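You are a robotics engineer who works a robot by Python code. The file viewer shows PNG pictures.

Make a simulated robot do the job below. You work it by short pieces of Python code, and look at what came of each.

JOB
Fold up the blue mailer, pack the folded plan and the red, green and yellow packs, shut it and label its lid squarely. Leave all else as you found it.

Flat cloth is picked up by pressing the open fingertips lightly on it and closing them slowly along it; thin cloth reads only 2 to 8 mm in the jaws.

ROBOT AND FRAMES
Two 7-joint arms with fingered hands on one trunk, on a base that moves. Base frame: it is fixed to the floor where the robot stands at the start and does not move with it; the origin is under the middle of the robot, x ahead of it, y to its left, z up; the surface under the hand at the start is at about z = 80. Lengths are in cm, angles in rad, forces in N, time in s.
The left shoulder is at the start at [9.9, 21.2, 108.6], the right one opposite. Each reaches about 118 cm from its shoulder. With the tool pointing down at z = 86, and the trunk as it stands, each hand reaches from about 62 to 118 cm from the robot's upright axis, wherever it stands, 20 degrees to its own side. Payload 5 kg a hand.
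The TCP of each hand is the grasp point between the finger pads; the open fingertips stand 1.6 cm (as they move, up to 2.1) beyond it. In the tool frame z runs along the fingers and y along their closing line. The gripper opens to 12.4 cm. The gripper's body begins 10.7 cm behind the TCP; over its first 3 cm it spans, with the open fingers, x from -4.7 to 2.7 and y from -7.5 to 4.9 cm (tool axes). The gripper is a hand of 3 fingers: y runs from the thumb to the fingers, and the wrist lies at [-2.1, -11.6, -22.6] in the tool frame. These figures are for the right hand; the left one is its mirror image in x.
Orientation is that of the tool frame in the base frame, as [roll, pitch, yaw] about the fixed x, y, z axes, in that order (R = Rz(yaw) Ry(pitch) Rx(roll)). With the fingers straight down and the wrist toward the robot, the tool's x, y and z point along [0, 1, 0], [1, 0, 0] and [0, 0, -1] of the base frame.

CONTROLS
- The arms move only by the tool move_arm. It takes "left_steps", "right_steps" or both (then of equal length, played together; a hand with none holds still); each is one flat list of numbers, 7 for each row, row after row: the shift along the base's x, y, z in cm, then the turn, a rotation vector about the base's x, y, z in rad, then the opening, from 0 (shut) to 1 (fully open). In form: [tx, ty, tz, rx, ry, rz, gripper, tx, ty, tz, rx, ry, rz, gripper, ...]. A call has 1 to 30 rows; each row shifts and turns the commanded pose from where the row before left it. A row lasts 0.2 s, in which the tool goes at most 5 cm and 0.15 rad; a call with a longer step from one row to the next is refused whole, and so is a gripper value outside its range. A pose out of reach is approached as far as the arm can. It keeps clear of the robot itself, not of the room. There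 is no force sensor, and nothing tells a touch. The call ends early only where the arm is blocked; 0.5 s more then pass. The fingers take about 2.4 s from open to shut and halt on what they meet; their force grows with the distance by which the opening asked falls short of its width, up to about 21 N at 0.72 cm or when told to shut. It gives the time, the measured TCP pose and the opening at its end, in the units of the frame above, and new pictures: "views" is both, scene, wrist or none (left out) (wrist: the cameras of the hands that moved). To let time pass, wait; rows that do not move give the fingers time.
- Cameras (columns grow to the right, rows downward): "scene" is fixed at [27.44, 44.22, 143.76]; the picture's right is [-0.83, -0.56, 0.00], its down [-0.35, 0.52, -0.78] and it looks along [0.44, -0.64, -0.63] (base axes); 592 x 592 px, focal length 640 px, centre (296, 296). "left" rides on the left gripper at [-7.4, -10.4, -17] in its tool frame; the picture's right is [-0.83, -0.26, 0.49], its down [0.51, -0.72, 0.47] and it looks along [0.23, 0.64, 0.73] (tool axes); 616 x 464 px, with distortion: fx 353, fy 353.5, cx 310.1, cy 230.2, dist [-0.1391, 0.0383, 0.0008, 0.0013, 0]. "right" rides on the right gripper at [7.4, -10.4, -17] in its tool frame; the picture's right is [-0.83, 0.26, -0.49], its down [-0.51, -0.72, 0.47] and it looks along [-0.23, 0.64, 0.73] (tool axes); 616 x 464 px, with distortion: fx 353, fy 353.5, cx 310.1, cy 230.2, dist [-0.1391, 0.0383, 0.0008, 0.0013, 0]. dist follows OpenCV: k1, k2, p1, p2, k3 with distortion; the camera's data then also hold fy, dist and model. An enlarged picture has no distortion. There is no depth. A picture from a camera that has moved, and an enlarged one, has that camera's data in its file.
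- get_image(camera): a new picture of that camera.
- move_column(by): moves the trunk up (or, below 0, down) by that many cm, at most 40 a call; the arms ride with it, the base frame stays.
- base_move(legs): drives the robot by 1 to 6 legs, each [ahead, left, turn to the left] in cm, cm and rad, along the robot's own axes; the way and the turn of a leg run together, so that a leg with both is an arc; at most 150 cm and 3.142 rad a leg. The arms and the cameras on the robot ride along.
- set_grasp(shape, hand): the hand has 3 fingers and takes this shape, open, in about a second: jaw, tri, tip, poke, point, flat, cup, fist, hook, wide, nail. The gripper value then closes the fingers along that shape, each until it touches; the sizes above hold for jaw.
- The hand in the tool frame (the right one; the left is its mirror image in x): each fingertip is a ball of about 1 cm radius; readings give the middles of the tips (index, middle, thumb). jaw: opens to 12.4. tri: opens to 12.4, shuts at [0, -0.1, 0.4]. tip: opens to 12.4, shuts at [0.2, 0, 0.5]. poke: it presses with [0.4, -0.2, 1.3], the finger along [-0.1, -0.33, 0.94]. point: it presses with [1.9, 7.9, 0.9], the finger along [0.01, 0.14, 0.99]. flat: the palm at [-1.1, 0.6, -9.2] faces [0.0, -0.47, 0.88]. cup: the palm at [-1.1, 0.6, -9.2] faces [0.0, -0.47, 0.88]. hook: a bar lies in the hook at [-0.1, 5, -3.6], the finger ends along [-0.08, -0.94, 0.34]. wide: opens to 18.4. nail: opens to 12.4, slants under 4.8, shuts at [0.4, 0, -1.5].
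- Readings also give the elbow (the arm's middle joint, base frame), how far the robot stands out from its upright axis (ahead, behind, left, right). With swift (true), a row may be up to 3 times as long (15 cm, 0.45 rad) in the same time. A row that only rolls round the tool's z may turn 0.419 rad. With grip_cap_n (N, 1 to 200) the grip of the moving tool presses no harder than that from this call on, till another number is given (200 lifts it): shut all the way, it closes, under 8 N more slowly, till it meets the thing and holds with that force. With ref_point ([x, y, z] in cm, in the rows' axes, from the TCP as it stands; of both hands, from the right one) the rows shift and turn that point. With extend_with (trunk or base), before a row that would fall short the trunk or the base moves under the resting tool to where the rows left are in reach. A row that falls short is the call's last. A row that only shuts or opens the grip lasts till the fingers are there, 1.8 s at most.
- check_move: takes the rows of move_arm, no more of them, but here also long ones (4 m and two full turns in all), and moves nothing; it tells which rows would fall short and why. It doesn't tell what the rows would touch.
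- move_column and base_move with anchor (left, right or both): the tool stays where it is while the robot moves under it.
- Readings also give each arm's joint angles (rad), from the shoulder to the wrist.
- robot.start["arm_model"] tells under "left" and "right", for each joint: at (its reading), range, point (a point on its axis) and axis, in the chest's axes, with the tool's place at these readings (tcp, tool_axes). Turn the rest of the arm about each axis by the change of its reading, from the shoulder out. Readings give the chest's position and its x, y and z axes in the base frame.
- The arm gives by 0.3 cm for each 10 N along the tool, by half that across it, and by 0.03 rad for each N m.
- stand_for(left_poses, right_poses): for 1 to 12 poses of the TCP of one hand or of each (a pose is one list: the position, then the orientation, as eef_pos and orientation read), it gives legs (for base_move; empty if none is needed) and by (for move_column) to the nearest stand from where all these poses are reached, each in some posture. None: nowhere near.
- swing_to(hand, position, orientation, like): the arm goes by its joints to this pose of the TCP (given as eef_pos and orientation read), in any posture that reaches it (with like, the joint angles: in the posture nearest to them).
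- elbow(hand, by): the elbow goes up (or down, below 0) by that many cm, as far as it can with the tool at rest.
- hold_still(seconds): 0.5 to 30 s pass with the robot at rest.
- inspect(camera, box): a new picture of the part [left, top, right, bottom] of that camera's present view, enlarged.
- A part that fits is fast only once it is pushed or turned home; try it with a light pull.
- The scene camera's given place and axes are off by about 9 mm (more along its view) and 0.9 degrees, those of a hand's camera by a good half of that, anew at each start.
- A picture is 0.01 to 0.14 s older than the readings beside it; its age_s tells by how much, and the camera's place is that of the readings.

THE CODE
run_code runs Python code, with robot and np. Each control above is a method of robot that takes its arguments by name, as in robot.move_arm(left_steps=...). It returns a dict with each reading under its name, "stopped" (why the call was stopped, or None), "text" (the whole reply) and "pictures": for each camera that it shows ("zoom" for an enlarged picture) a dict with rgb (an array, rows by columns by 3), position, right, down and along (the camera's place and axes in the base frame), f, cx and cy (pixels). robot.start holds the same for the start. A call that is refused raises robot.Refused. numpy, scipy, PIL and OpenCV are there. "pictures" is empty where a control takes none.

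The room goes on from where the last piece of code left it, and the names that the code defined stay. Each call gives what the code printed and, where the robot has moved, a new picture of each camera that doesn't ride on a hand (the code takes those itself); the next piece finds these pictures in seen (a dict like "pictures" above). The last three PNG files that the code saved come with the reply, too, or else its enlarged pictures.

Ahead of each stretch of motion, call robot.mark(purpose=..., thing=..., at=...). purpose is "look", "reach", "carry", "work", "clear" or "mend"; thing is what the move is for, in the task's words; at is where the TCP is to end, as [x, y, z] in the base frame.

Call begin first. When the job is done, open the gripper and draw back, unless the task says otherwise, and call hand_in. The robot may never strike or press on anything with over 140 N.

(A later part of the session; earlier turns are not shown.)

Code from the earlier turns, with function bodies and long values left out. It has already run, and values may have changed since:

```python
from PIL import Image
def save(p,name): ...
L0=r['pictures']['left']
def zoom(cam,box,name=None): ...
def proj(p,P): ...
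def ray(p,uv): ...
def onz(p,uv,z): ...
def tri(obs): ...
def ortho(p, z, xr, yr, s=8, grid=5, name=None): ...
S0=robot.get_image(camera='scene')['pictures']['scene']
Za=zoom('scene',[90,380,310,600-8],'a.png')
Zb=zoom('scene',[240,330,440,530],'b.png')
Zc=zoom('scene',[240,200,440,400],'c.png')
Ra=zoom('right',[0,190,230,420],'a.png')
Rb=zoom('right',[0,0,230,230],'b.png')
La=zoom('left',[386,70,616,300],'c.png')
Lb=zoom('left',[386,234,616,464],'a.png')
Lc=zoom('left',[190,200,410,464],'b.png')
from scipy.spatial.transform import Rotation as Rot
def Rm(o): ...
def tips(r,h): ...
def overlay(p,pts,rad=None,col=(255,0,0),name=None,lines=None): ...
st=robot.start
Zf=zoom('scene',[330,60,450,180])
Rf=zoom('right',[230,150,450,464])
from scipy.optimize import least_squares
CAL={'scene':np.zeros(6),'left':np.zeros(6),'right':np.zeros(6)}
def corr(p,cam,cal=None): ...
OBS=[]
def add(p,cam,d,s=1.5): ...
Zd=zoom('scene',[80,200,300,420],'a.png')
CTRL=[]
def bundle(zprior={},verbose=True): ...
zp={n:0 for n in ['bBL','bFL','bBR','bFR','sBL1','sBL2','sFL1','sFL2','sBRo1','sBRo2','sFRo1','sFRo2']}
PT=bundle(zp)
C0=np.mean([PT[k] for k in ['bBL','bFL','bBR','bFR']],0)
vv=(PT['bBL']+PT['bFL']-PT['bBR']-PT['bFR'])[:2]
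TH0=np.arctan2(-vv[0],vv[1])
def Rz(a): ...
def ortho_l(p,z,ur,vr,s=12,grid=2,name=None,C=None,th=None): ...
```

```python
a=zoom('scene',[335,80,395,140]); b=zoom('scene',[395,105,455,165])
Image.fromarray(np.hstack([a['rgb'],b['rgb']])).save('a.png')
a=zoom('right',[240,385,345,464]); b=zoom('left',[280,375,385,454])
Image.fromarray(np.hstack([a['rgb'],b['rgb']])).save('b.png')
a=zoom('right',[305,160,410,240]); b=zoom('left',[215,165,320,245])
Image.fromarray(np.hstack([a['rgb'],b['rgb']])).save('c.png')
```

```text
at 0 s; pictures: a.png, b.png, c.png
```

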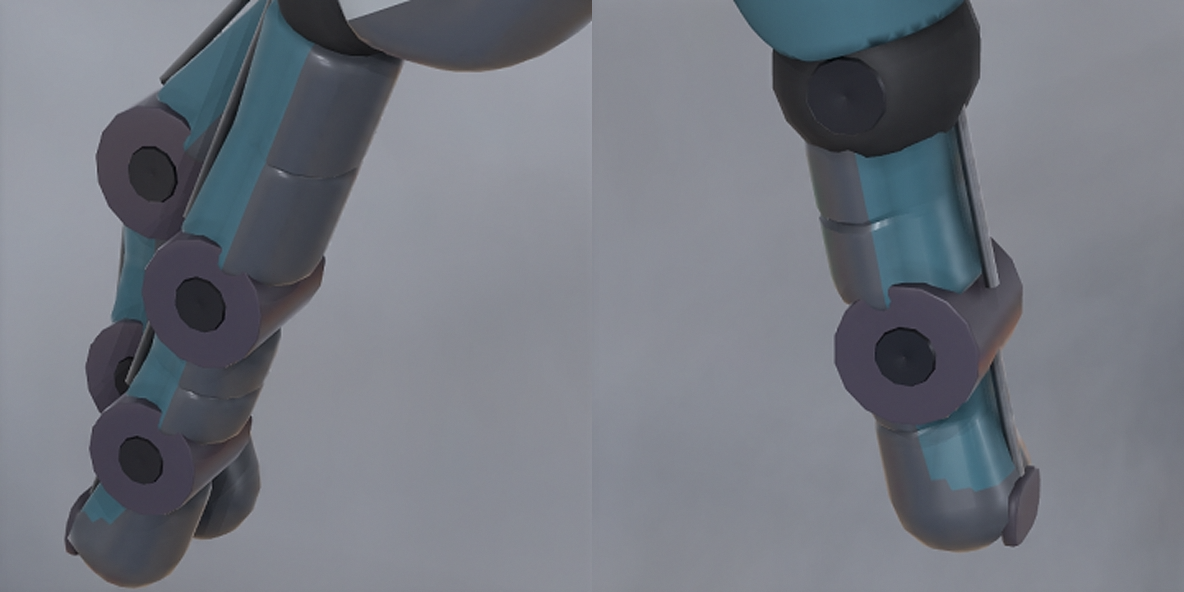

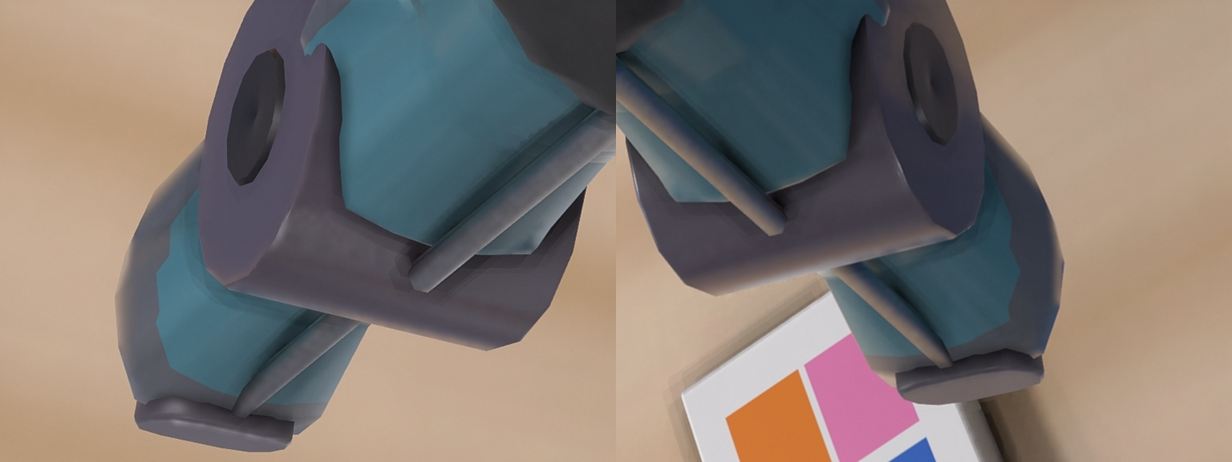

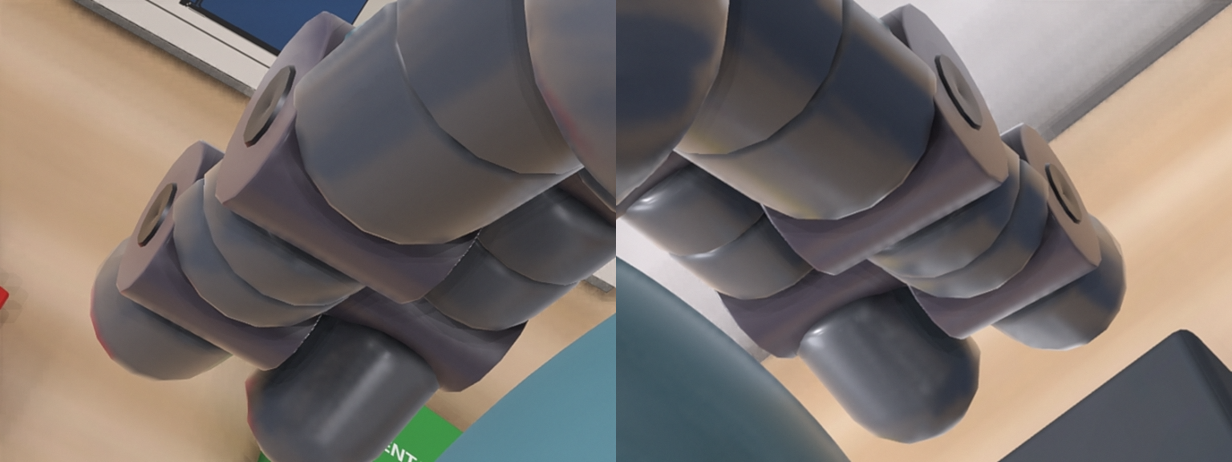

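```python
AM=robot.start['arm_model']
def fk(h,q,full=False):
    m=AM[h]; R=np.eye(3); t=np.zeros(3); pts=[]; axs=[]
    for i in range(7):
        p=np.array(m['point'][i]); a=np.array(m['axis'][i]); a=a/np.linalg.norm(a)
        pts.append(R@p+t); axs.append(R@a)
        Ri=Rot.from_rotvec(a*(q[i]-m['at'][i])).as_matrix()
        t=R@(p-Ri@p)+t; R=R@Ri
    P=R@np.array(m['tcp'])+t; T=R@np.array(m['tool_axes']).T
    return (P,T,np.array(pts),np.array(axs)) if full else (P,T)
def ik(h,P,T,q0,chest,it=60):
    cp,cR=chest; Pc=cR.T@(np.array(P)-cp); Tc=cR.T@T
    rg=np.array(AM[h]['range']); q=np.array(q0,float); mid=rg.mean(1); half=(rg[:,1]-rg[:,0])/2
    for k in range(it):
        p,t,pts,axs=fk(h,q,True)
        e=np.r_[(Pc-p)/30,Rot.from_matrix(Tc@t.T).as_rotvec()]
        J=np.vstack([np.cross(axs,p-pts).T/30,axs.T])
        Ji=J.T@np.linalg.inv(J@J.T+1e-3*np.eye(6))
        g=-((q-mid)/half)**5*0.15
        dq=Ji@e+((np.eye(7)-Ji@J)@g if k<it-10 else 0); n=np.abs(dq).max()
        if n>0.3: dq*=0.3/n
        q=np.clip(q+dq,rg[:,0]+.02,rg[:,1]-.02)
    p,t,pts,axs=fk(h,q,True)
    return q,np.linalg.norm(Pc-p),np.linalg.norm(Rot.from_matrix(Tc@t.T).as_rotvec()),cR@pts[3]+cp
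DOWN=np.array([[0,1,0],[1,0,0],[0,0,-1.]]).T
def Rx(a): return Rot.from_rotvec([a,0,0]).as_matrix()
def Ry(a): return Rot.from_rotvec([0,a,0]).as_matrix()
rad=np.radians
def ori(yaw=0,pitch=0,roll=0):
    # yaw about z; pitch>0: fingers point forward (toward tool +y); roll>0: fingers point to tool +x
    return Rz(rad(yaw))@Ry(-rad(pitch))@Rx(rad(roll))@DOWN
print(ori(0,45,0)[:,2],ori(0,0,45)[:,2])
cR0=np.array(st['chest axes']).T; cp0=np.array(st['chest position'])
tests={'front R':('right',[-10,-6,84],ori(0,45)),'front R end':('right',[0,-6,90],ori(0,30)),'hold L':('left',[0,9,81],ori(-90,20)),
'far hook':('right',[36,-3,80],ori(0,10)),'far top':('right',[-5,-3,108],ori(0,10)),'ears R':('right',[0,-17,83],ori(0,0,45)),'side R':('right',[0,-24,86],ori(90,45)),
'side R in':('right',[0,-11,82],ori(90,0)),'green':('right',[21,-51,81],ori(0)),'label':('left',[28,31,88],ori(0,45)),'yellow':('left',[30,44,81],ori(0)),'box':('right',[0,0,82],ori(0))}
for D in [63,70,76,82]:
    print('D',D)
    for k,(h,P,T) in tests.items():
        q,ep,er,el=ik(h,np.array(P)+[D,0,0],T,AM[h]['at'],(cp0,cR0)); print('  ',k,q.round(2),round(ep,1),round(er,2),(el-[D,0,0]).round())
```

```text
[ 0.70710678  0.         -0.70710678] [ 0.          0.70710678 -0.70710678]
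D 63
   front R [-1.13  2.47  1.11  2.49 -0.4  -1.99  1.76] 8.5 0.14 [-15. -48. 100.]
   front R end [-0.62  2.45  1.1   2.49  0.37 -1.62  1.98] 1.9 0.04 [-16. -49. 119.]
   hold L [ 1.26  0.78 -0.56  1.98  1.75 -1.27 -0.77] 0.0 0.0 [-30.  53.  82.]
   far hook [-0.93  2.55  1.37  1.4   0.82 -0.99  1.27] 13.6 0.15 [-12. -45. 108.]
   far top [-0.11  2.47  1.26  2.37  1.36 -1.36  1.72] 0.0 0.0 [-26. -48. 137.]
   ears R [-0.42  1.87  0.69  2.28  0.76 -0.29  1.81] 0.0 0.0 [-38. -66. 114.]
   side R [-1.13  1.85  1.56  1.78  2.84 -1.04 -1.76] 2.0 0.18 [-37. -66. 105.]
   side R in [-0.63  2.22  1.09  2.01  2.11 -0.76 -0.79] 0.0 0.0 [-23. -57. 117.]
   green [-0.35  2.08  0.61  1.56  1.54 -0.56  0.53] 0.0 0.0 [-31. -62. 120.]
   label [ 1.14  0.72 -0.36  1.89  0.12 -0.8   0.7 ] 0.0 0.0 [-32.  52.  78.]
   yellow [ 1.58  0.81 -0.62  1.36  0.87 -1.28  0.26] 0.0 0.0 [-23.  54.  91.]
   box [-0.7   2.55  1.21  2.26  0.93 -1.37  1.81] 0.8 0.02 [-13. -45. 117.]
D 70
   front R [-0.97  2.48  1.03  2.49 -0.24 -1.91  1.92] 3.1 0.06 [-21. -48. 106.]
   front R end [-0.63  2.43  1.11  2.37  0.37 -1.48  1.91] 0.0 0.0 [-23. -50. 119.]
   hold L [ 1.37  0.7  -0.61  1.78  1.76 -1.31 -0.85] 0.0 0.0 [-32.  51.  83.]
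   far hook [-0.96  2.55  1.42  1.19  0.88 -0.93  1.13] 22.3 0.23 [-19. -45. 107.]
   far top [-0.2   2.48  1.26  2.23  1.3  -1.33  1.61] 0.0 0.0 [-30. -48. 135.]
   ears R [-0.49  2.    0.76  2.11  0.92 -0.22  1.71] 0.0 0.0 [-39. -64. 116.]
   side R [-1.13  1.98  1.62  1.59  2.84 -1.11 -1.72] 2.9 0.17 [-38. -64. 104.]
   side R in [-0.71  2.3   1.18  1.81  2.17 -0.85 -0.89] 0.0 0.0 [-27. -55. 115.]
   green [-0.53  2.18  0.79  1.33  1.68 -0.59  0.37] 0.0 0.0 [-32. -59. 118.]
   label [ 1.27  0.64 -0.42  1.69  0.14 -0.73  0.64] 0.0 0.0 [-34.  49.  79.]
   yellow [ 1.7   0.65 -0.62  1.08  0.82 -1.24  0.13] 0.0 0.0 [-24.  49.  92.]
   box [-0.72  2.55  1.23  2.09  0.95 -1.3   1.67] 1.4 0.02 [-19. -45. 116.]
D 76
   front R [-0.9   2.47  1.03  2.44 -0.17 -1.76  1.96] 0.0 0.0 [-27. -49. 108.]
   front R end [-0.65  2.45  1.12  2.23  0.38 -1.36  1.85] 0.0 0.0 [-29. -49. 118.]
   hold L [ 1.47  0.63 -0.65  1.6   1.77 -1.35 -0.93] 0.0 0.0 [-35.  48.  84.]
   far hook [-0.98  2.55  1.45  1.01  0.93 -0.88  1.01] 31.0 0.31 [-25. -45. 106.]
   far top [-0.28  2.5   1.27  2.09  1.26 -1.3   1.51] 0.0 0.0 [-34. -47. 133.]
   ears R [-0.51  2.11  0.77  1.96  1.19 -0.14  1.5 ] 0.0 0.0 [-41. -61. 117.]
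   side R [-1.13  2.1   1.66  1.41  2.84 -1.18 -1.69] 3.9 0.15 [-39. -61. 104.]
   side R in [-0.77  2.37  1.25  1.63  2.21 -0.92 -0.98] 0.0 0.0 [-30. -52. 114.]
   green [-0.68  2.28  0.94  1.1   1.8  -0.64  0.21] 0.0 0.0 [-33. -55. 115.]
   label [ 1.38  0.57 -0.46  1.5   0.16 -0.65  0.58] 0.0 0.0 [-36.  46.  81.]
   yellow [ 1.84  0.5  -0.59  0.74  0.77 -1.15 -0.03] 0.0 0.0 [-25.  43.  96.]
   box [-0.76  2.55  1.27  1.94  0.97 -1.25  1.55] 2.8 0.04 [-25. -45. 115.]
D 82
   front R [-0.87  2.47  1.04  2.32 -0.13 -1.62  1.98] 0.0 0.0 [-33. -49. 110.]
   front R end [-0.67  2.47  1.14  2.08  0.39 -1.26  1.8 ] 0.0 0.0 [-34. -48. 118.]
   hold L [ 1.56  0.55 -0.68  1.39  1.77 -1.39 -1.03] 0.0 0.0 [-37.  44.  86.]
   far hook [-0.98  2.55  1.44  0.84  1.01 -0.83  0.91] 40.3 0.39 [-31. -45. 106.]
   far top [-0.35  2.53  1.29  1.95  1.23 -1.27  1.41] 0.0 0.0 [-38. -46. 131.]
   ears R [-0.61  2.18  0.87  1.79  1.74 -0.15  0.96] 0.0 0.0 [-43. -59. 116.]
   side R [-1.13  2.23  1.7   1.19  2.84 -1.28 -1.67] 4.6 0.12 [-40. -57. 103.]
   side R in [-0.84  2.46  1.32  1.42  2.24 -1.01 -1.06] 0.0 0.0 [-33. -49. 112.]
   green [-0.83  2.42  1.13  0.78  1.89 -0.72  0.02] 0.0 0.0 [-34. -50. 111.]
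   label [ 1.5   0.5  -0.49  1.28  0.19 -0.56  0.52] 0.0 0.0 [-38.  43.  83.]
   yellow [ 2.1   0.29 -0.67  0.11  0.85 -0.93 -0.29] 2.0 0.01 [-26.  33. 107.]
   box [-0.81  2.55  1.32  1.78  0.99 -1.21  1.43] 5.3 0.08 [-31. -45. 113.]
at 0 s; pictures: none, as the robot has not moved
```

```python
QN=np.array([1.7,0.6,-0.5,1.8,0.7,-1.5,0.6])
for D in [63,70,76]:
    print('D',D)
    for k,(h,P,T) in tests.items():
        q,ep,er,el=ik(h,np.array(P)+[D,0,0],T,QN,(cp0,cR0)); print('  ',k,q.round(2),round(ep,1),round(er,2),(el-[D,0,0]).round())
print(robot.start['text'][:1500])
print([m for m in dir(robot) if not m.startswith('_')])
```

```text
D 63
   front R [ 0.64  0.47 -0.79  2.49 -0.74 -1.36  0.78] 10.5 0.19 [-50. -41.  65.]
   front R end [ 1.35  0.57 -0.86  2.49 -0.02 -1.82  0.98] 1.7 0.04 [-24. -45.  79.]
   hold L [ 1.28  0.8  -0.6   1.98  1.77 -1.23 -0.78] 0.0 0.0 [-30.  54.  83.]
   far hook [ 1.71  0.32 -0.93  1.36  0.41 -1.29  0.79] 0.0 0.0 [-11. -33.  89.]
   far top [ 2.55  0.69 -1.38  2.37  1.24 -1.74  1.61] 0.0 0.0 [-17. -49. 123.]
   ears R [ 0.8   0.89 -0.14  2.28  1.12 -1.07  0.97] 0.0 0.0 [-44. -58.  79.]
   side R [ 0.96  0.72 -0.02  1.79  2.15 -1.48 -1.07] 0.0 0.0 [-38. -53.  76.]
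   side R in [ 1.62  0.87 -0.93  2.01  1.66 -1.33 -0.58] 0.0 0.0 [-24. -56.  92.]
   green [ 1.42  1.04 -0.56  1.56  1.02 -1.23  0.28] 0.0 0.0 [-33. -61.  93.]
   label [ 1.15  0.74 -0.39  1.89  0.11 -0.8   0.73] 0.0 0.0 [-32.  52.  79.]
   yellow [ 1.61  0.83 -0.68  1.36  0.9  -1.25  0.28] 0.0 0.0 [-23.  55.  92.]
   box [ 2.02  0.63 -1.49  2.26  0.8  -1.66  1.56] 0.0 0.0 [-13. -46. 102.]
D 70
   front R [ 0.8   0.47 -0.75  2.49 -0.59 -1.36  0.81] 3.5 0.06 [-50. -41.  66.]
   front R end [ 1.42  0.59 -0.86  2.37  0.05 -1.69  1.  ] 0.0 0.0 [-29. -45.  81.]
   hold L [ 1.39  0.72 -0.65  1.78  1.79 -1.28 -0.86] 0.0 0.0 [-32.  51.  84.]
   far hook [ 1.79  0.21 -0.91  1.07  0.43 -1.15  0.68] 0.0 0.0 [-16. -28.  92.]
   far top [ 2.47  0.68 -1.37  2.23  1.14 -1.7   1.47] 0.0 0.0 [-22. -49. 120.]
   ears R [ 0.98  0.82 -0.25  2.11  1.13 -1.09  0.91] 0.0 0.0 [-46. -56.  79.]
   side R [ 1.13  0.68 -0.13  1.59  2.13 -1.52 -1.12] 0.0 0.0 [-39. -51.  77.]
   side R in [ 1.69  0.79 -0.96  1.81  1.68 -1.36 -0.68] 0.0 0.0 [-28. -53.  93.]
   green [ 1.57  0.9  -0.62  1.33  0.97 -1.23  0.18] 0.0 0.0 [-33. -57.  92.]
   label [ 1.28  0.65 -0.44  1.69  0.14 -0.73  0.66] 0.0 0.0 [-34.  49.  80.]
   yellow [ 1.72  0.68 -0.68  1.08  0.86 -1.21  0.15] 0.0 0.0 [-25.  49.  93.]
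   box [ 1.95  0.6  -1.38  2.09  0.77 -1.62  1.4 ] 0.0 0.0 [-20. -45.  99.]
D 76
   front R [ 0.92  0.48 -0.73  2.44 -0.5  -1.33  0.86] 0.0 0.0 [-51. -41.  68.]
   front R end [ 1.45  0.57 -0.84  2.23  0.08 -1.58  0.97] 0.0 0.0 [-34. -45.  82.]
   hold L [ 1.48  0.65 -0.68  1.6   1.79 -1.32 -0.94] 0.0 0.0 [-35.  48.  85.]
   far hook [ 1.89  0.09 -0.9   0.71  0.47 -0.99  0.56] 0.0 0.0 [-20. -22.  96.]
   far top [ 2.41  0.66 -1.34  2.09  1.07 -1.66  1.36] 0.0 0.0 [-27. -48. 118.]
   ears R [ 1.11  0.76 -0.32  1.96  1.14 -1.1   0.84] 0.0 0.0 [-47. -53.  79.]
   side R [ 1.28  0.64 -0.21  1.4   2.1  -1.56 -1.18] 0.0 0.0 [-40. -49.  80.]
   side R in [ 1.75  0.71 -0.99  1.63  1.69 -1.39 -0.78] 0.0 0.0 [-31. -50.  94.]
   green [ 1.68  0.77 -0.63  1.1   0.93 -1.21  0.07] 0.0 0.0 [-34. -53.  93.]
   label [ 1.39  0.58 -0.47  1.5   0.16 -0.65  0.6 ] 0.0 0.0 [-36.  46.  81.]
   yellow [ 1.85  0.52 -0.65  0.74  0.82 -1.14 -0.01] 0.0 0.0 [-25.  43.  97.]
   box [ 1.9   0.56 -1.3   1.94  0.74 -1.58  1.26] 0.0 0.0 [-25. -44.  97.]
time_s: 0.0
left_eef_pos: [80.12, 19.24, 100.7]
left_orientation: [3.139, -0.001, 1.571]
left_finger_gap: 12.36
left_shape: jaw
left_fingertips: [[-0.85, 7.13, 0.39], [1.59, 7.08, 0.46], [0.0, -7.22, 0.18]]
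left_joint angles: [1.703, 0.543, -0.511, 1.871, 0.716, -1.932, 0.632]
left_elbow: [48.31, 44.37, 91.28]
right_eef_pos: [67.79, -41.28, 98.07]
right_orientation: [3.14, 0.0, 1.57]
right_finger_gap: 12.38
right_shape: jaw
right_fingertips: [[0.89, 7.15, 0.41], [-1.58, 7.3, 0.51], [0.07, -7.15, 0.16]]
right_joint angles: [0.452, 2.089, 0.147, 2.082, 1.541, -0.763, 0.787]
right_elbow: [17.59, -62.7, 131.91]
trunk travel left (down, up): [-27.5, 28.8]
robot x, y, heading: [0.01, -0.04, -0.001]
stands out: [89.7, 29.7, 53.7, 72.1]
chest position: [8.2, 0.03, 109.81]
chest axes: [[0.8074, 0.0, -0.59], [0.0, 1.0, 0.0], [0.59, 0.0, 0.8074]]
['Refused', 'start']
at 0 s; pictures: none, as the robot has not moved
```

```python
tgt=C0[:2]+(Rz(TH0)@np.array([-78,0,0]))[:2]
d=Rz(-TH0/2)@np.r_[tgt-np.array([0.01,-0.04]),0]
robot.mark(purpose='reach',thing='blue mailer',at=[float(x) for x in np.r_[tgt,0]+Rz(TH0)@np.array(st['left_eef_pos'])])
r=robot.base_move(legs=[[float(d[0]),float(d[1]),float(TH0)]])
print(r['text'])
L1=robot.get_image(camera='left')['pictures']['left']; R1=robot.get_image(camera='right')['pictures']['right']
save(L1,'a.png'); save(R1,'b.png')
```

```text
time_s: 2.5
left_eef_pos: [64.32, 12.37, 100.7]
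left_orientation: [3.141, 0.0, 1.698]
left_finger_gap: 12.36
left_shape: jaw
left_fingertips: [[-0.85, 7.13, 0.39], [1.59, 7.08, 0.46], [0.0, -7.22, 0.18]]
left_joint angles: [1.703, 0.543, -0.511, 1.871, 0.716, -1.932, 0.632]
left_elbow: [29.39, 33.35, 91.23]
right_eef_pos: [59.64, -49.33, 98.18]
right_orientation: [3.14, -0.001, 1.699]
right_finger_gap: 12.37
right_shape: jaw
right_fingertips: [[0.89, 7.15, 0.41], [-1.58, 7.3, 0.51], [0.07, -7.15, 0.16]]
right_joint angles: [0.452, 2.089, 0.147, 2.082, 1.541, -0.763, 0.787]
right_elbow: [12.65, -76.34, 131.87]
trunk travel left (down, up): [-27.5, 28.8]
robot x, y, heading: [-12.56, -16.87, 0.129]
stands out: [89.7, 29.7, 53.7, 72.1]
chest position: [-4.6, -15.85, 109.92]
chest axes: [[0.801, 0.1028, -0.5897], [-0.127, 0.9919, 0.0003], [0.585, 0.0746, 0.8076]]
at 2 s; pictures: scene, a.png, b.png
```

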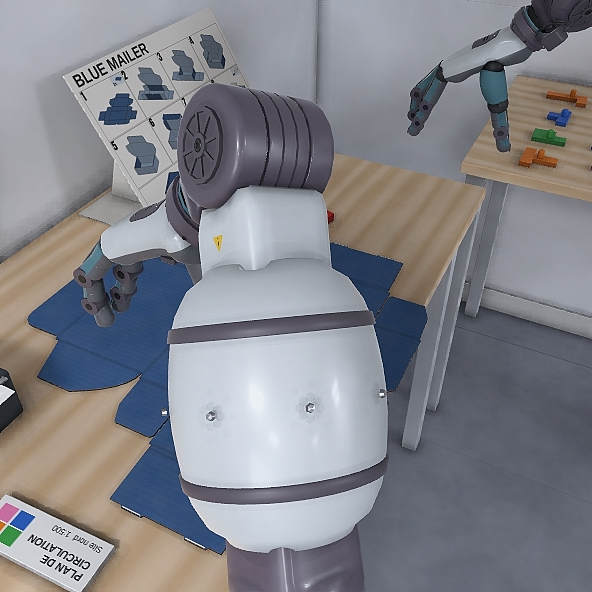

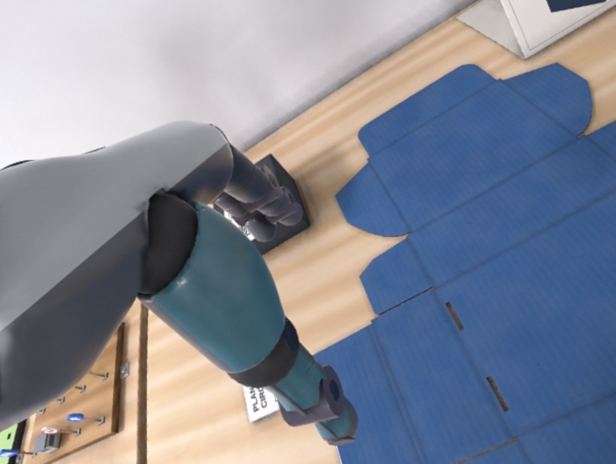

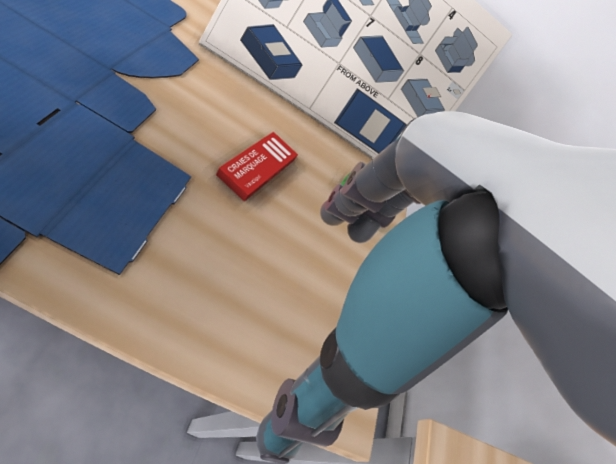

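```python
L1a=zoom('left',[330,40,616,255]); L1b=zoom('left',[330,249,616,464]); R1a=zoom('right',[0,30,320,330])
overlay(corr(L1a,'left'),list(PT.values()),name='a.png'); overlay(corr(L1b,'left'),list(PT.values()),name='b.png'); overlay(corr(R1a,'right'),list(PT.values()),name='c.png')
```

```text
at 2 s; pictures: a.png, b.png, c.png
```

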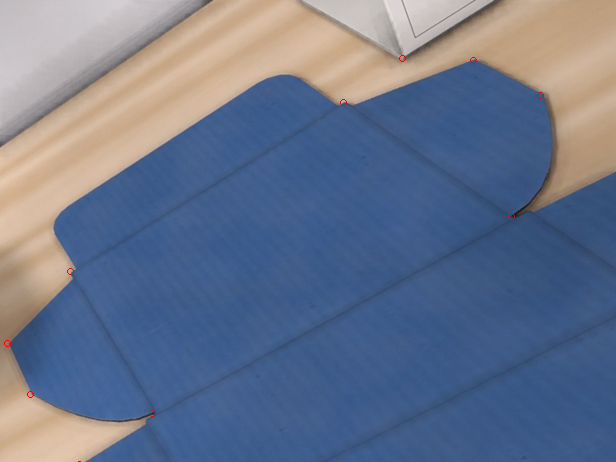

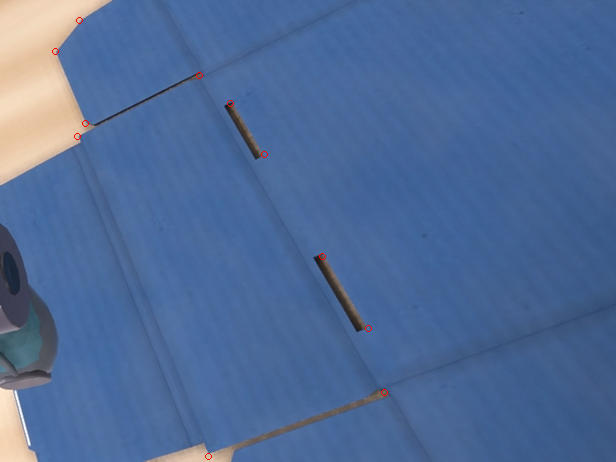

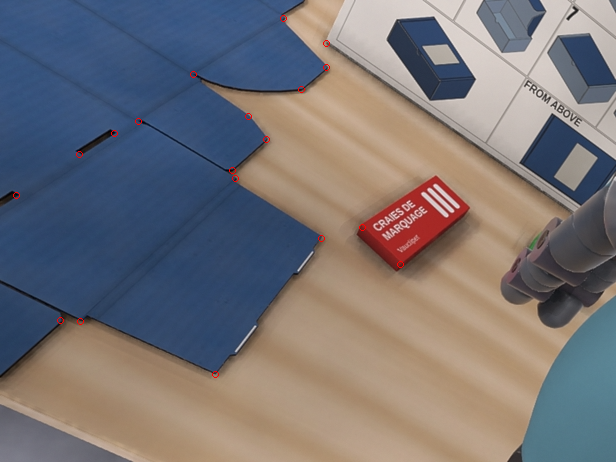

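```python
add(L1a,'left',dict(board=(404,57),lR=(345,102),dR1=(475,59),dR2=(545,95),hR=(513,216),lL=(71,272),dL1=(9,344),dL2=(33,395),hL=(155,413)))
add(L1b,'left',dict(eBL1=(81,21),eBL2=(57,52),eBL3=(87,123),oLB=(78,137),bBL=(199,75),sBL1=(232,103),sBL2=(263,154),sFL1=(322,255),sFL2=(365,327),bFL=(383,392),oLF=(209,453)))
add(R1a,'right',dict(board=(328,42),lR=(284,17),dR1=(328,67),dR2=(302,89),hR=(193,74),eBR2=(268,139),bBR=(141,121),oRB=(236,179),iRB=(321,238),iRF=(216,373),oRF=(81,319),sBRo1=(115,132),sBRo2=(80,153),red3=(364,229),red4=(401,264)))
PT=bundle(zp,verbose=False); print({c:v.round(4) for c,v in CAL.items()})
C0=np.mean([PT[k] for k in ['bBL','bFL','bBR','bFR']],0)
vv=(PT['bBL']+PT['bFL']-PT['bBR']-PT['bFR'])[:2]; TH0=np.arctan2(-vv[0],vv[1]); print(C0,np.degrees(TH0))
print({k:tuple(((P-C0)@Rz(TH0)).round(2)) for k,P in PT.items()})
ortho_l(corr(R1,'right'),C0[2]-0.3,(-22,30),(-62,0),14,2,'a.png')
ortho_l(corr(seen['scene'],'scene'),C0[2]-0.3,(-22,44),(0,50),12,2,'b.png')
```

```text
{'scene': array([-0.6031,  0.1381,  0.1694, -0.0107,  0.0016, -0.0048]), 'left': array([ 0.1166,  0.1093, -0.5088, -0.0041,  0.0012, -0.0139]), 'right': array([-0.1437,  0.0222,  1.0138, -0.0014, -0.0048, -0.0035])}
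[64.38353032 -6.93359724 80.07259599] 7.368868293260919
{'bBL': (np.float64(8.08), np.float64(12.22), np.float64(0.0)), 'bBR': (np.float64(8.11), np.float64(-12.21), np.float64(-0.01)), 'bFL': (np.float64(-8.08), np.float64(12.22), np.float64(0.01)), 'bFR': (np.float64(-8.11), np.float64(-12.24), np.float64(0.0)), 'board': (np.float64(32.2), np.float64(-16.05), np.float64(-0.21)), 'dL1': (np.float64(28.34), np.float64(18.2), np.float64(-0.35)), 'dL2': (np.float64(22.74), np.float64(18.19), np.float64(-0.53)), 'dR1': (np.float64(28.14), np.float64(-18.11), np.float64(-0.0)), 'dR2': (np.float64(22.6), np.float64(-18.18), np.float64(-0.0)), 'eBL1': (np.float64(15.16), np.float64(17.13), np.float64(0.04)), 'eBL2': (np.float64(14.02), np.float64(19.52), np.float64(-0.15)), 'eBL3': (np.float64(8.57), np.float64(19.52), np.float64(-0.07)), 'eBR1': (np.float64(15.15), np.float64(-17.05), np.float64(0.1)), 'eBR2': (np.float64(14.04), np.float64(-19.55), np.float64(-0.04)), 'eBR3': (np.float64(8.74), np.float64(-19.6), np.float64(0.01)), 'eFL1': (np.float64(-15.24), np.float64(16.94), np.float64(0.0)), 'eFL2': (np.float64(-13.96), np.float64(19.49), np.float64(0.0)), 'eFL3': (np.float64(-8.74), np.float64(19.65), np.float64(0.0)), 'eFR1': (np.float64(-15.09), np.float64(-17.16), np.float64(0.0)), 'eFR2': (np.float64(-13.88), np.float64(-19.77), np.float64(0.0)), 'eFR3': (np.float64(-8.48), np.float64(-19.56), np.float64(0.0)), 'fL': (np.float64(-15.79), np.float64(12.04), np.float64(0.0)), 'fR': (np.float64(-15.67), np.float64(-12.13), np.float64(0.0)), 'hL': (np.float64(15.95), np.float64(11.35), np.float64(-0.04)), 'hR': (np.float64(16.03), np.float64(-11.34), np.float64(-0.04)), 'iLB': (np.float64(7.26), np.float64(28.55), np.float64(0.0)), 'iLF': (np.float64(-7.42), np.float64(28.45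), np.float64(0.0)), 'iRB': (np.float64(7.42), np.float64(-28.52), np.float64(-0.01)), 'iRF': (np.float64(-7.24), np.float64(-28.52), np.float64(0.08)), 'lL': (np.float64(31.47), np.float64(11.25), np.float64(-0.22)), 'lR': (np.float64(31.36), np.float64(-11.24), np.float64(-0.11)), 'oLB': (np.float64(8.04), np.float64(20.3), np.float64(-0.03)), 'oLF': (np.float64(-8.08), np.float64(20.25), np.float64(-0.09)), 'oRB': (np.float64(8.2), np.float64(-20.27), np.float64(-0.06)), 'oRF': (np.float64(-7.97), np.float64(-20.32), np.float64(0.05)), 'red3': (np.float64(10.13), np.float64(-30.97), np.float64(0.83)), 'red4': (np.float64(8.45), np.float64(-35.41), np.float64(1.23)), 'sBL1': (np.float64(5.83), np.float64(11.5), np.float64(-0.01)), 'sBL2': (np.float64(2.65), np.float64(11.42), np.float64(0.01)), 'sBRo1': (np.float64(5.86), np.float64(-11.94), np.float64(-0.01)), 'sBRo2': (np.float64(2.62), np.float64(-11.94), np.float64(0.02)), 'sFL1': (np.float64(-2.59), np.float64(11.49), np.float64(0.0)), 'sFL2': (np.float64(-5.79), np.float64(11.46), np.float64(0.01)), 'sFRo1': (np.float64(-2.55), np.float64(-11.95), np.float64(0.0)), 'sFRo2': (np.float64(-5.73), np.float64(-12.11), np.float64(0.0))}
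at 2 s; pictures: a.png, b.png
```

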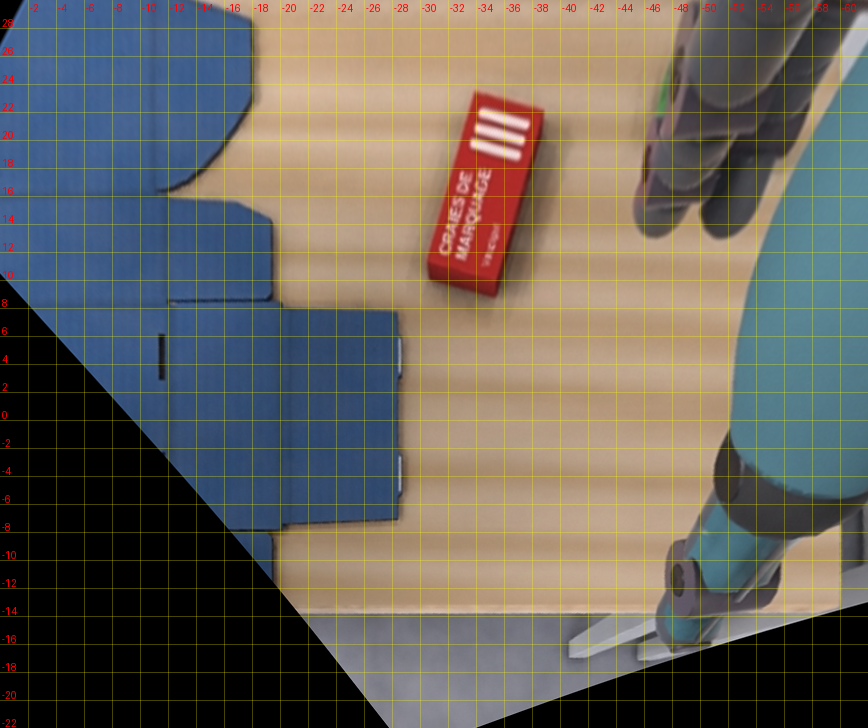

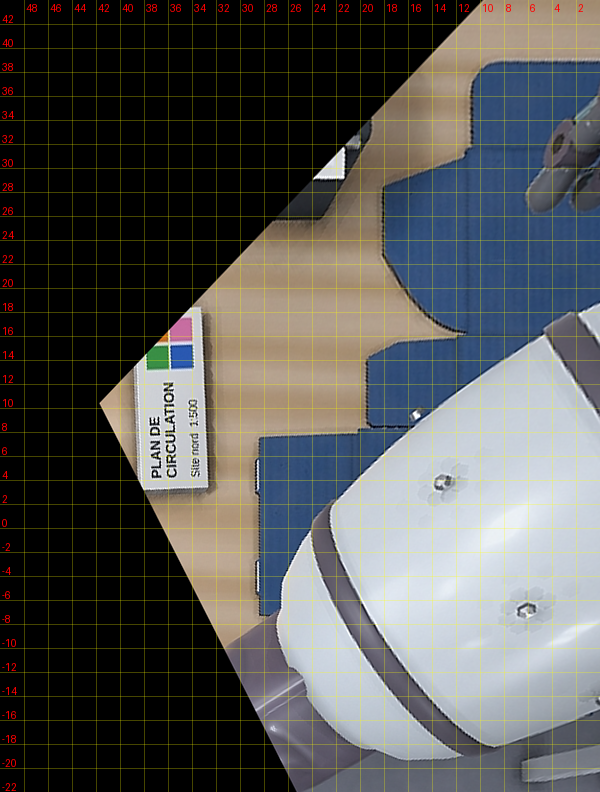

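```python
from scipy.spatial.transform import Slerp
RW=Rz(TH0); OW=C0.copy()
def W(p): return OW+RW@np.asarray(p,float)
def Lc_(P): return (np.asarray(P,float)-OW)@RW
def lpic(p,cam):
    q=corr(p,cam); q['position']=Lc_(q['position'])
    for k in ['right','down','along']: q[k]=np.array(q[k])@RW
    return q
LAST=r
def meas(h,r=None):
    r=r or LAST; return Lc_(r[h+'_eef_pos']),RW.T@Rm(r[h+'_orientation'])
def ltips(h,r=None): return Lc_(tips(r or LAST,h))
def chest(r=None):
    r=r or LAST; return Lc_(r['chest position']),RW.T@np.array(r['chest axes']).T
CMD={h:[*meas(h),1.0] for h in ['left','right']}
def rang(A,B): return np.linalg.norm(Rot.from_matrix(B@A.T).as_rotvec())
def dense(h,wps,smooth=0):
    P=[CMD[h][0]];R=[CMD[h][1]];G=[CMD[h][2]]
    for w in wps:
        P.append(np.array(w[0],float) if w[0] is not None else P[-1]); R.append(w[1] if len(w)>1 and w[1] is not None else R[-1]); G.append(w[2] if len(w)>2 and w[2] is not None else G[-1])
    return P,R,G
def plan(h,wps,v=4.0,w=0.13,gs=0.085,smooth=0.0,n=None,ease=True):
    P,R,G=dense(h,wps)
    c=[max(np.linalg.norm(P[i+1]-P[i])/v,rang(R[i],R[i+1])/w,abs(G[i+1]-G[i])/gs,1e-4) for i in range(len(P)-1)]
    t=np.r_[0,np.cumsum(c)]; T=t[-1]
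    N=n or max(1,int(np.ceil(T+(1.5 if ease and T>1 else 0))))
    if ease and N>=4 and N>T:
        k=np.arange(N)+.5; sp=np.minimum(1,np.minimum(k,N-k)/1.5)
    else: sp=np.ones(N)
    ts=np.cumsum(sp)/sp.sum()*T
    sl=Slerp(t,Rot.from_matrix(np.array(R))); P=np.array(P); out=[]
    for x in ts:
        x=min(x,T); hw=min(smooth,x,T-x); xs=np.clip(x+np.linspace(-hw,hw,9),0,T)
        p=np.array([np.interp(xs,t,P[:,j]).mean() for j in range(3)])
        out.append((p,sl(xs).mean().as_matrix(),float(np.interp(x,t,G))))
    return out
def rows(h,seq):
    p,R,g=CMD[h]; o=[]
    for P,T,G in seq:
        o+=list(RW@(P-p))+list(RW@Rot.from_matrix(T@R.T).as_rotvec())+[min(1,max(0,G))]; p,R=P,T
    return [float(x) for x in o]
def report(hs=('left','right')):
    for h in hs:
        p,R=meas(h); print(h,'tcp',p.round(2),'err',(p-CMD[h][0]).round(2),'rot',Rot.from_matrix(R@CMD[h][1].T).as_rotvec().round(3),'gap',LAST[h+'_finger_gap'],'tips',ltips(h).round(2).tolist(),'q',LAST[h+'_joint angles'])
def run(left=None,right=None,quiet=False,**kw):
    global LAST
    seqs={h:list(s) for h,s in (('left',left),('right',right)) if s}
    N=max(len(s) for s in seqs.values())
    for s in seqs.values(): s+= [s[-1]]*(N-len(s))
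    for i in range(0,N,30):
        a={h+'_steps':rows(h,s[i:i+30]) for h,s in seqs.items()}
        LAST=robot.move_arm(**a,**kw)
        for h,s in seqs.items(): CMD[h]=list(s[i:i+30][-1])
        if LAST['stopped']:
            print('STOPPED',LAST['stopped']); print(LAST['text']); break
    if not quiet: report(seqs.keys())
    return LAST
def chk(left=None,right=None):
    a={h+'_steps':rows(h,s[:30]) for h,s in (('left',left),('right',right)) if s}
    print(robot.check_move(**a)['text'])
def mark(purpose,thing,p): robot.mark(purpose=purpose,thing=thing,at=[round(float(x),1) for x in W(p)])
def sync(h): CMD[h][0],CMD[h][1]=meas(h)
def pic(cam,name=None,box=None):
    p=robot.get_image(camera=cam)['pictures'][cam] if box is None else zoom(cam,box)
    if name: save(p,name)
    return lpic(p,cam)
def simik(h,seq,q=None,step=1):
    q=np.array(LAST[h+'_joint angles']) if q is None else q
    for i,(P,T,*_) in enumerate(seq):
        q,ep,er,el=ik(h,P,T,q,chest(),it=30)
        if i%step==0 or i==len(seq)-1 or ep>0.3: print(i,np.round(P,1),q.round(2),round(ep,1),round(er,2),'elbow',el.round())
    return q
Ppre=np.array([-14,-4,9.]); Tpre=ori(0,35)
q1=simik('right',[(Ppre,Tpre)]*3+[(np.array([-13.3,-4,0]),ori(0,40))]*2,QN)
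qpre,_,_,_=ik('right',Ppre,Tpre,QN,chest()); q0=np.array(LAST['right_joint angles'])
for s in np.linspace(0,1,9):
    P,T,pts,_=fk('right',q0+(qpre-q0)*s,True); cp,cR=chest(); P=cR@P+cp; T=cR@T
    print(P.round(),(P+T@[0,7,1.5]).round(),(P+T@[0,-7,1.5]).round(),'elbow',(cR@pts[3]+cp).round())
```

```text
0 [-14.  -4.   9.] [ 1.25  0.5  -0.87  2.49 -0.21 -1.74  0.92] 0.5 0.01 elbow [-41. -42.  -5.]
1 [-14.  -4.   9.] [ 1.17  0.43 -0.79  2.49 -0.25 -1.71  0.81] 0.5 0.01 elbow [-43. -39.  -8.]
2 [-14.  -4.   9.] [ 1.08  0.35 -0.7   2.49 -0.29 -1.68  0.69] 0.5 0.01 elbow [-46. -35. -11.]
3 [-13.3  -4.    0. ] [ 0.84  0.4  -0.72  2.42 -0.51 -1.34  0.79] 0.0 0.0 elbow [-56. -37. -15.]
4 [-13.3  -4.    0. ] [ 0.8   0.36 -0.68  2.42 -0.51 -1.31  0.74] 0.0 0.0 elbow [-57. -36. -16.]
[-10. -41.  18.] [ -3. -41.  17.] [-17. -41.  17.] elbow [-60. -62.  52.]
[-13. -46.  12.] [ -6. -46.  10.] [-20. -46.  10.] elbow [-63. -67.  43.]
[-15. -47.   5.] [ -8. -47.   3.] [-22. -47.   3.] elbow [-64. -69.  33.]
[-15. -44.  -1.] [ -8. -44.  -2.] [-22. -44.  -3.] elbow [-64. -69.  23.]
[-14. -38.  -5.] [ -7. -38.  -5.] [-21. -39.  -7.] elbow [-62. -66.  13.]
[-13. -31.  -6.] [ -6. -30.  -6.] [-20. -31.  -8.] elbow [-59. -61.   4.]
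[-12. -22.  -4.] [ -5. -21.  -3.] [-18. -22.  -7.] elbow [-54. -55.  -3.]
[-12. -12.   1.] [ -5. -12.   3.] [-18. -13.  -3.] elbow [-49. -46.  -8.]
[-14.  -4.   9.] [-7. -4. 11.] [-19.  -4.   3.] elbow [-44. -37. -10.]
at 2 s; pictures: none, as the robot has not moved
```

```python
def eul(T): return [float(x) for x in Rot.from_matrix(RW@T).as_euler('xyz')]
Ppre=np.array([-12.5,-10,15.]); Tpre=ori(0,15)
qpre,ep,er,el=ik('right',Ppre,Tpre,np.array([1.6,0.8,-0.9,2.3,0.3,-1.8,1.0]),chest(),it=25); print(qpre.round(2),ep,er,el)
mark('reach','blue mailer front wall',Ppre)
try:
    LAST=robot.swing_to(hand='right',position=[float(x) for x in W(Ppre)],orientation=eul(Tpre),like=[float(x) for x in qpre])
    CMD['right']=[Ppre,Tpre,1.0]; print(LAST['text']); report()
except robot.Refused as e: print('refused',e)
```

```text
[ 1.82  0.79 -1.01  2.41  0.66 -1.79  1.25] 1.507288760336424e-14 2.8477200072186647e-16 [-33.91930603 -52.88992168  16.98530883]
time_s: 8.6
left_eef_pos: [64.42, 12.43, 100.55]
left_orientation: [3.141, 0.0, 1.698]
left_finger_gap: 12.36
left_shape: jaw
left_fingertips: [[-0.85, 7.13, 0.39], [1.59, 7.08, 0.46], [0.0, -7.22, 0.18]]
left_joint angles: [1.7, 0.545, -0.511, 1.871, 0.714, -1.932, 0.632]
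left_elbow: [29.39, 33.35, 91.23]
right_eef_pos: [53.2, -18.46, 95.07]
right_orientation: [2.885, -0.001, 1.697]
right_finger_gap: 12.37
right_shape: jaw
right_fingertips: [[0.89, 7.15, 0.41], [-1.58, 7.3, 0.51], [0.07, -7.15, 0.16]]
right_joint angles: [2.086, 0.866, -1.299, 2.407, 0.75, -1.656, 1.412]
right_elbow: [37.16, -66.31, 105.72]
trunk travel left (down, up): [-27.5, 28.8]
robot x, y, heading: [-12.57, -16.89, 0.129]
stands out: [89.7, 29.7, 53.7, 63.8]
chest position: [-4.59, -15.85, 109.87]
chest axes: [[0.8013, 0.1028, -0.5894], [-0.1272, 0.9919, 0.0001], [0.5846, 0.0749, 0.8078]]
left tcp [ 2.52 19.2  20.48] err [ 0.11  0.05 -0.15] rot [0. 0. 0.] gap 12.36 tips [[9.65, 18.34, 20.09], [9.6, 20.78, 20.02], [-4.7, 19.21, 20.29]] q [1.7, 0.545, -0.511, 1.871, 0.714, -1.932, 0.632]
right tcp [-12.57 -10.    15.  ] err [-0.07  0.   -0.  ] rot [ 0.001  0.005 -0.002] gap 12.37 tips [[-5.55, -9.13, 16.42], [-5.38, -11.6, 16.36], [-19.44, -9.91, 13.03]] q [2.086, 0.866, -1.299, 2.407, 0.75, -1.656, 1.412]
at 9 s; pictures: scene
```

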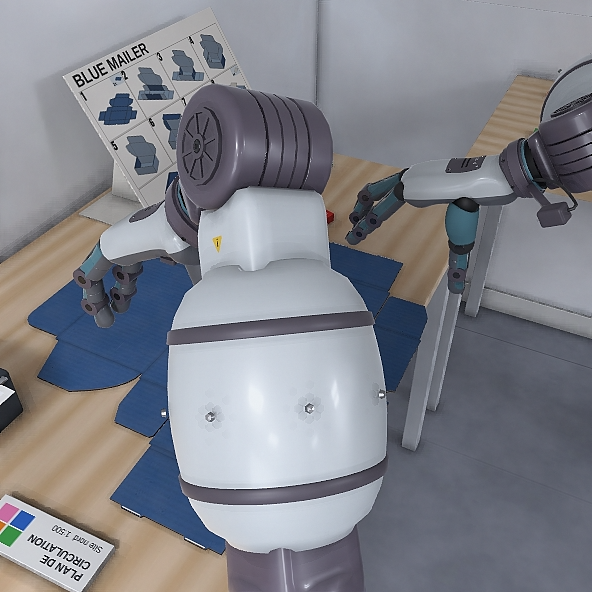

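```python
sync('left')
TH_L=ori(-90,12); TR=ori(0,40)
def thumb_off(gap): return np.array([0,-(gap/2+1.05),0.35])
PthR=np.array([-17.4,-3.8,0.2])-TR@thumb_off(5.0)
sl=plan('left',[([0,10,9],ori(-70,10),0.25),([0,8.5,2.6],TH_L,0.0)],smooth=2)
sr=plan('right',[(PthR+[-0.3,-1,6],ori(0,30),0.5),(PthR,TR,5/12.4)],smooth=2,n=len(sl))
print(len(sl)); simik('left',sl,step=4); simik('right',sr,step=4)
chk(sl,sr)
```

```text
14
0 [ 2.4 18.9 20.1] [ 1.9   0.76 -0.86  1.87  0.97 -1.68  0.8 ] 0.0 0.0 elbow [-32.  52.  20.]
4 [ 1.4 15.1 15.3] [ 1.97  0.89 -1.08  1.88  1.26 -1.22  0.41] 0.0 0.0 elbow [-36.  56.  23.]
8 [ 0.4 11.3 10.5] [ 1.82  0.84 -1.01  1.79  1.55 -1.11 -0.21] 0.0 0.0 elbow [-35.  55.  18.]
12 [0.  8.7 3.3] [ 1.69  0.7  -0.92  1.58  1.8  -1.27 -0.83] 0.0 0.0 elbow [-33.  50.  12.]
13 [0.  8.5 2.6] [ 1.68  0.68 -0.91  1.56  1.81 -1.29 -0.88] 0.0 0.0 elbow [-33.  49.  11.]
0 [-12.6  -9.8  14.8] [ 2.14  0.87 -1.37  2.41  0.74 -1.63  1.45] 0.0 0.0 elbow [-35. -56.  27.]
4 [-13.7  -7.8  12.3] [ 2.11  0.83 -1.46  2.48  0.54 -1.67  1.54] 0.0 0.0 elbow [-33. -54.  26.]
7 [-14.4  -6.2  10.3] [ 2.02  0.78 -1.48  2.49  0.36 -1.73  1.56] 0.6 0.01 elbow [-32. -52.  22.]
8 [-14.6  -5.7   9.4] [ 1.97  0.77 -1.48  2.49  0.27 -1.75  1.55] 1.0 0.02 elbow [-32. -52.  20.]
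9 [-14.8  -5.3   8.2] [ 1.88  0.75 -1.46  2.49  0.15 -1.77  1.52] 1.1 0.02 elbow [-32. -51.  17.]
10 [-15.   -4.8   7.2] [ 1.78  0.73 -1.42  2.49  0.05 -1.78  1.47] 1.1 0.02 elbow [-33. -51.  14.]
11 [-15.1  -4.3   5.8] [ 1.64  0.71 -1.35  2.49 -0.1  -1.77  1.38] 0.8 0.02 elbow [-35. -50.   9.]
12 [-14.9  -3.9   3.5] [ 1.43  0.68 -1.26  2.49 -0.31 -1.69  1.28] 0.0 0.0 elbow [-39. -49.   2.]
13 [-14.9  -3.8   2.8] [ 1.25  0.64 -1.12  2.48 -0.41 -1.62  1.16] 0.0 0.0 elbow [-43. -47.  -3.]
right hand would fall short: row 10 (row 10: joint 4 at its end (1 is at the shoulder); short by 0.6 cm and 0.017 rad; another posture of the arm reaches the last pose; with extend_with the robot looks for a place from which the rows are in reach)
left fingertips at the last pose, as now bent (base frame): [[63.1, -5.7, 83.8], [65.6, -5.4, 83.7], [62.2, 8.4, 81.1]]
right fingertips at the last pose, as now bent (base frame): [[55.6, -11.0, 87.1], [56.1, -13.4, 87.1], [44.8, -13.3, 78.1]]
at 9 s; pictures: scene
```

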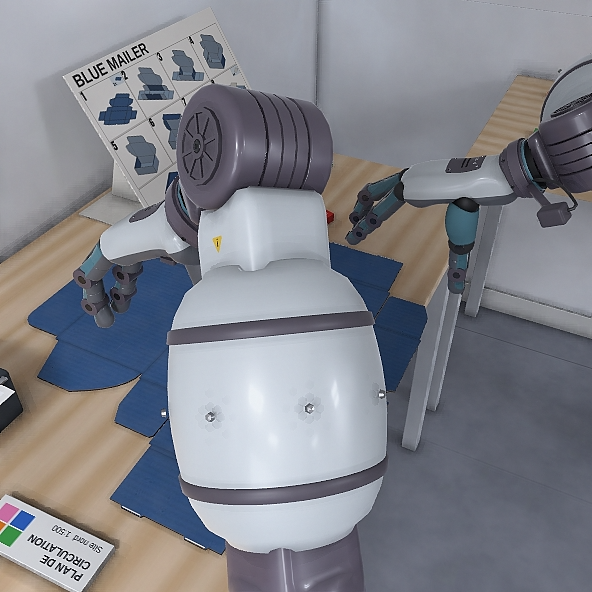

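```python
sr=plan('right',[([-13.2,-4.6,7],ori(0,24),0.5),(PthR,TR,5/12.4)],smooth=2,n=len(sl))
t=robot.check_move(left_steps=rows('left',sl),right_steps=rows('right',sr))['text']; print(t)
if 'short' not in t.split('\n')[0] or 'no row' in t:
    mark('reach','blue mailer front wall',PthR)
    run(sl,sr)
    pic('left','a.png'); pic('right','b.png')
```

```text
every row is in reach
left fingertips at the last pose, as now bent (base frame): [[63.1, -5.7, 83.8], [65.6, -5.4, 83.7], [62.2, 8.4, 81.1]]
right fingertips at the last pose, as now bent (base frame): [[55.6, -11.0, 87.1], [56.1, -13.4, 87.1], [44.7, -13.3, 78.1]]
left tcp [-0.25  8.53  2.51] err [-0.25  0.03 -0.09] rot [0.002 0.    0.   ] gap 0.0 tips [[-1.02, 7.81, 2.23], [1.22, 7.64, 2.19], [-0.2, 9.53, 1.8]] q [1.491, 0.508, -0.55, 1.567, 1.564, -1.543, -0.848]
right tcp [-15.02  -3.8    2.69] err [-0.11 -0.   -0.06] rot [-0.    -0.001 -0.001] gap 4.91 tips [[-12.11, -2.9, 4.5], [-12.11, -5.42, 4.52], [-17.4, -3.87, 0.15]] q [1.843, 0.712, -1.712, 2.477, -0.227, -1.777, 1.634]
at 12 s; pictures: scene, a.png, b.png
```

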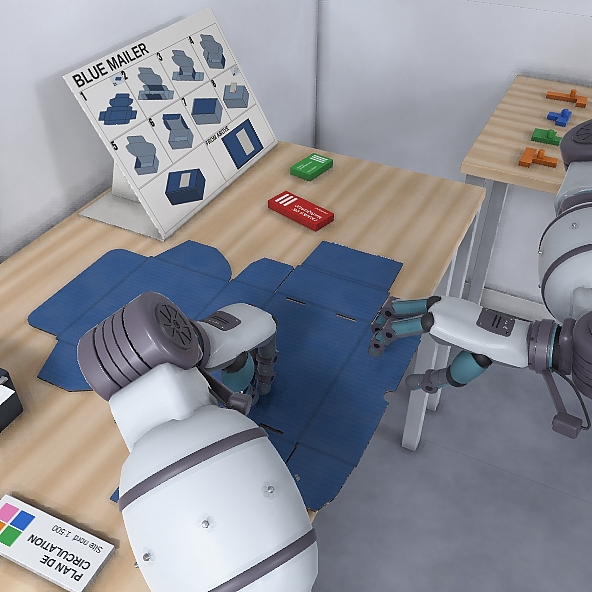

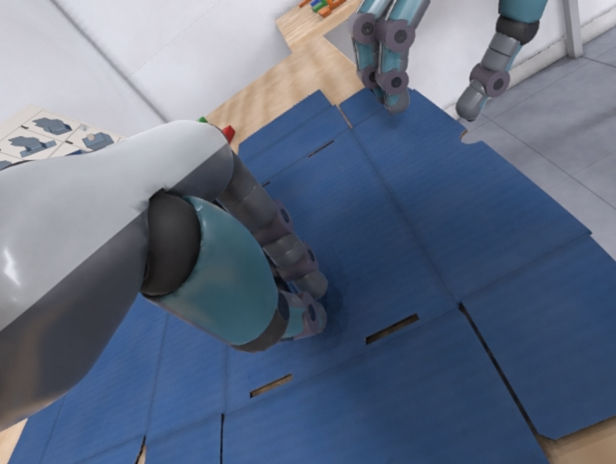

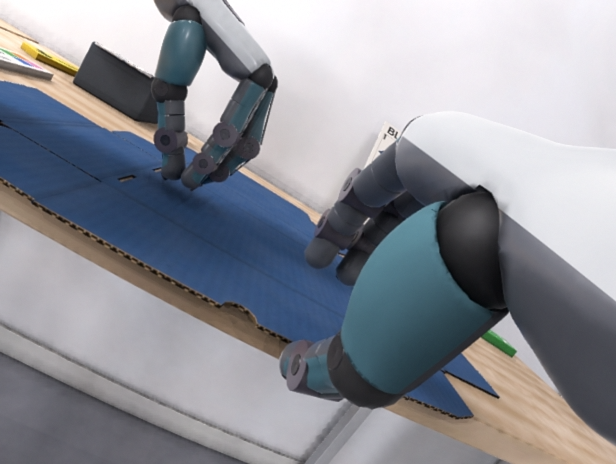

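```python
Rlow=pic('right',None,[0,10,200,160]); save(Rlow,'c.png')
def thumb_pose(p,T,gap=5.0): return (np.array(p,float)-T@thumb_off(gap),T,gap/12.4)
sl=plan('left',[([0,8.5,1.5],TH_L,0.0)],v=0.4,ease=False)
sr=plan('right',[thumb_pose([-16.9,-3.8,-1.2],TR),thumb_pose([-15.7,-3.8,-2.2],TR)],v=1.0,ease=False)
mark('work','blue mailer front wall',sr[-1][0])
run(sl,sr)
pic('left','a.png',[300,20,600,245]); pic('right','b.png',[150,250,430,460])
```

```text
left tcp [-0.16  8.6   1.97] err [-0.16  0.1   0.47] rot [0.002 0.    0.   ] gap 0.0 tips [[-1.16, 8.0, 1.51], [1.47, 8.29, 1.73], [-0.03, 9.04, 1.65]] q [1.484, 0.508, -0.55, 1.567, 1.56, -1.538, -0.857]
right tcp [-13.18  -3.87   0.48] err [ 0.03 -0.07  0.13] rot [-0.    -0.001 -0.001] gap 4.99 tips [[-10.27, -2.96, 2.29], [-10.22, -5.32, 2.39], [-15.66, -3.83, -2.18]] q [1.829, 0.716, -1.731, 2.419, -0.251, -1.723, 1.656]
at 13 s; pictures: scene, c.png, a.png, b.png
```

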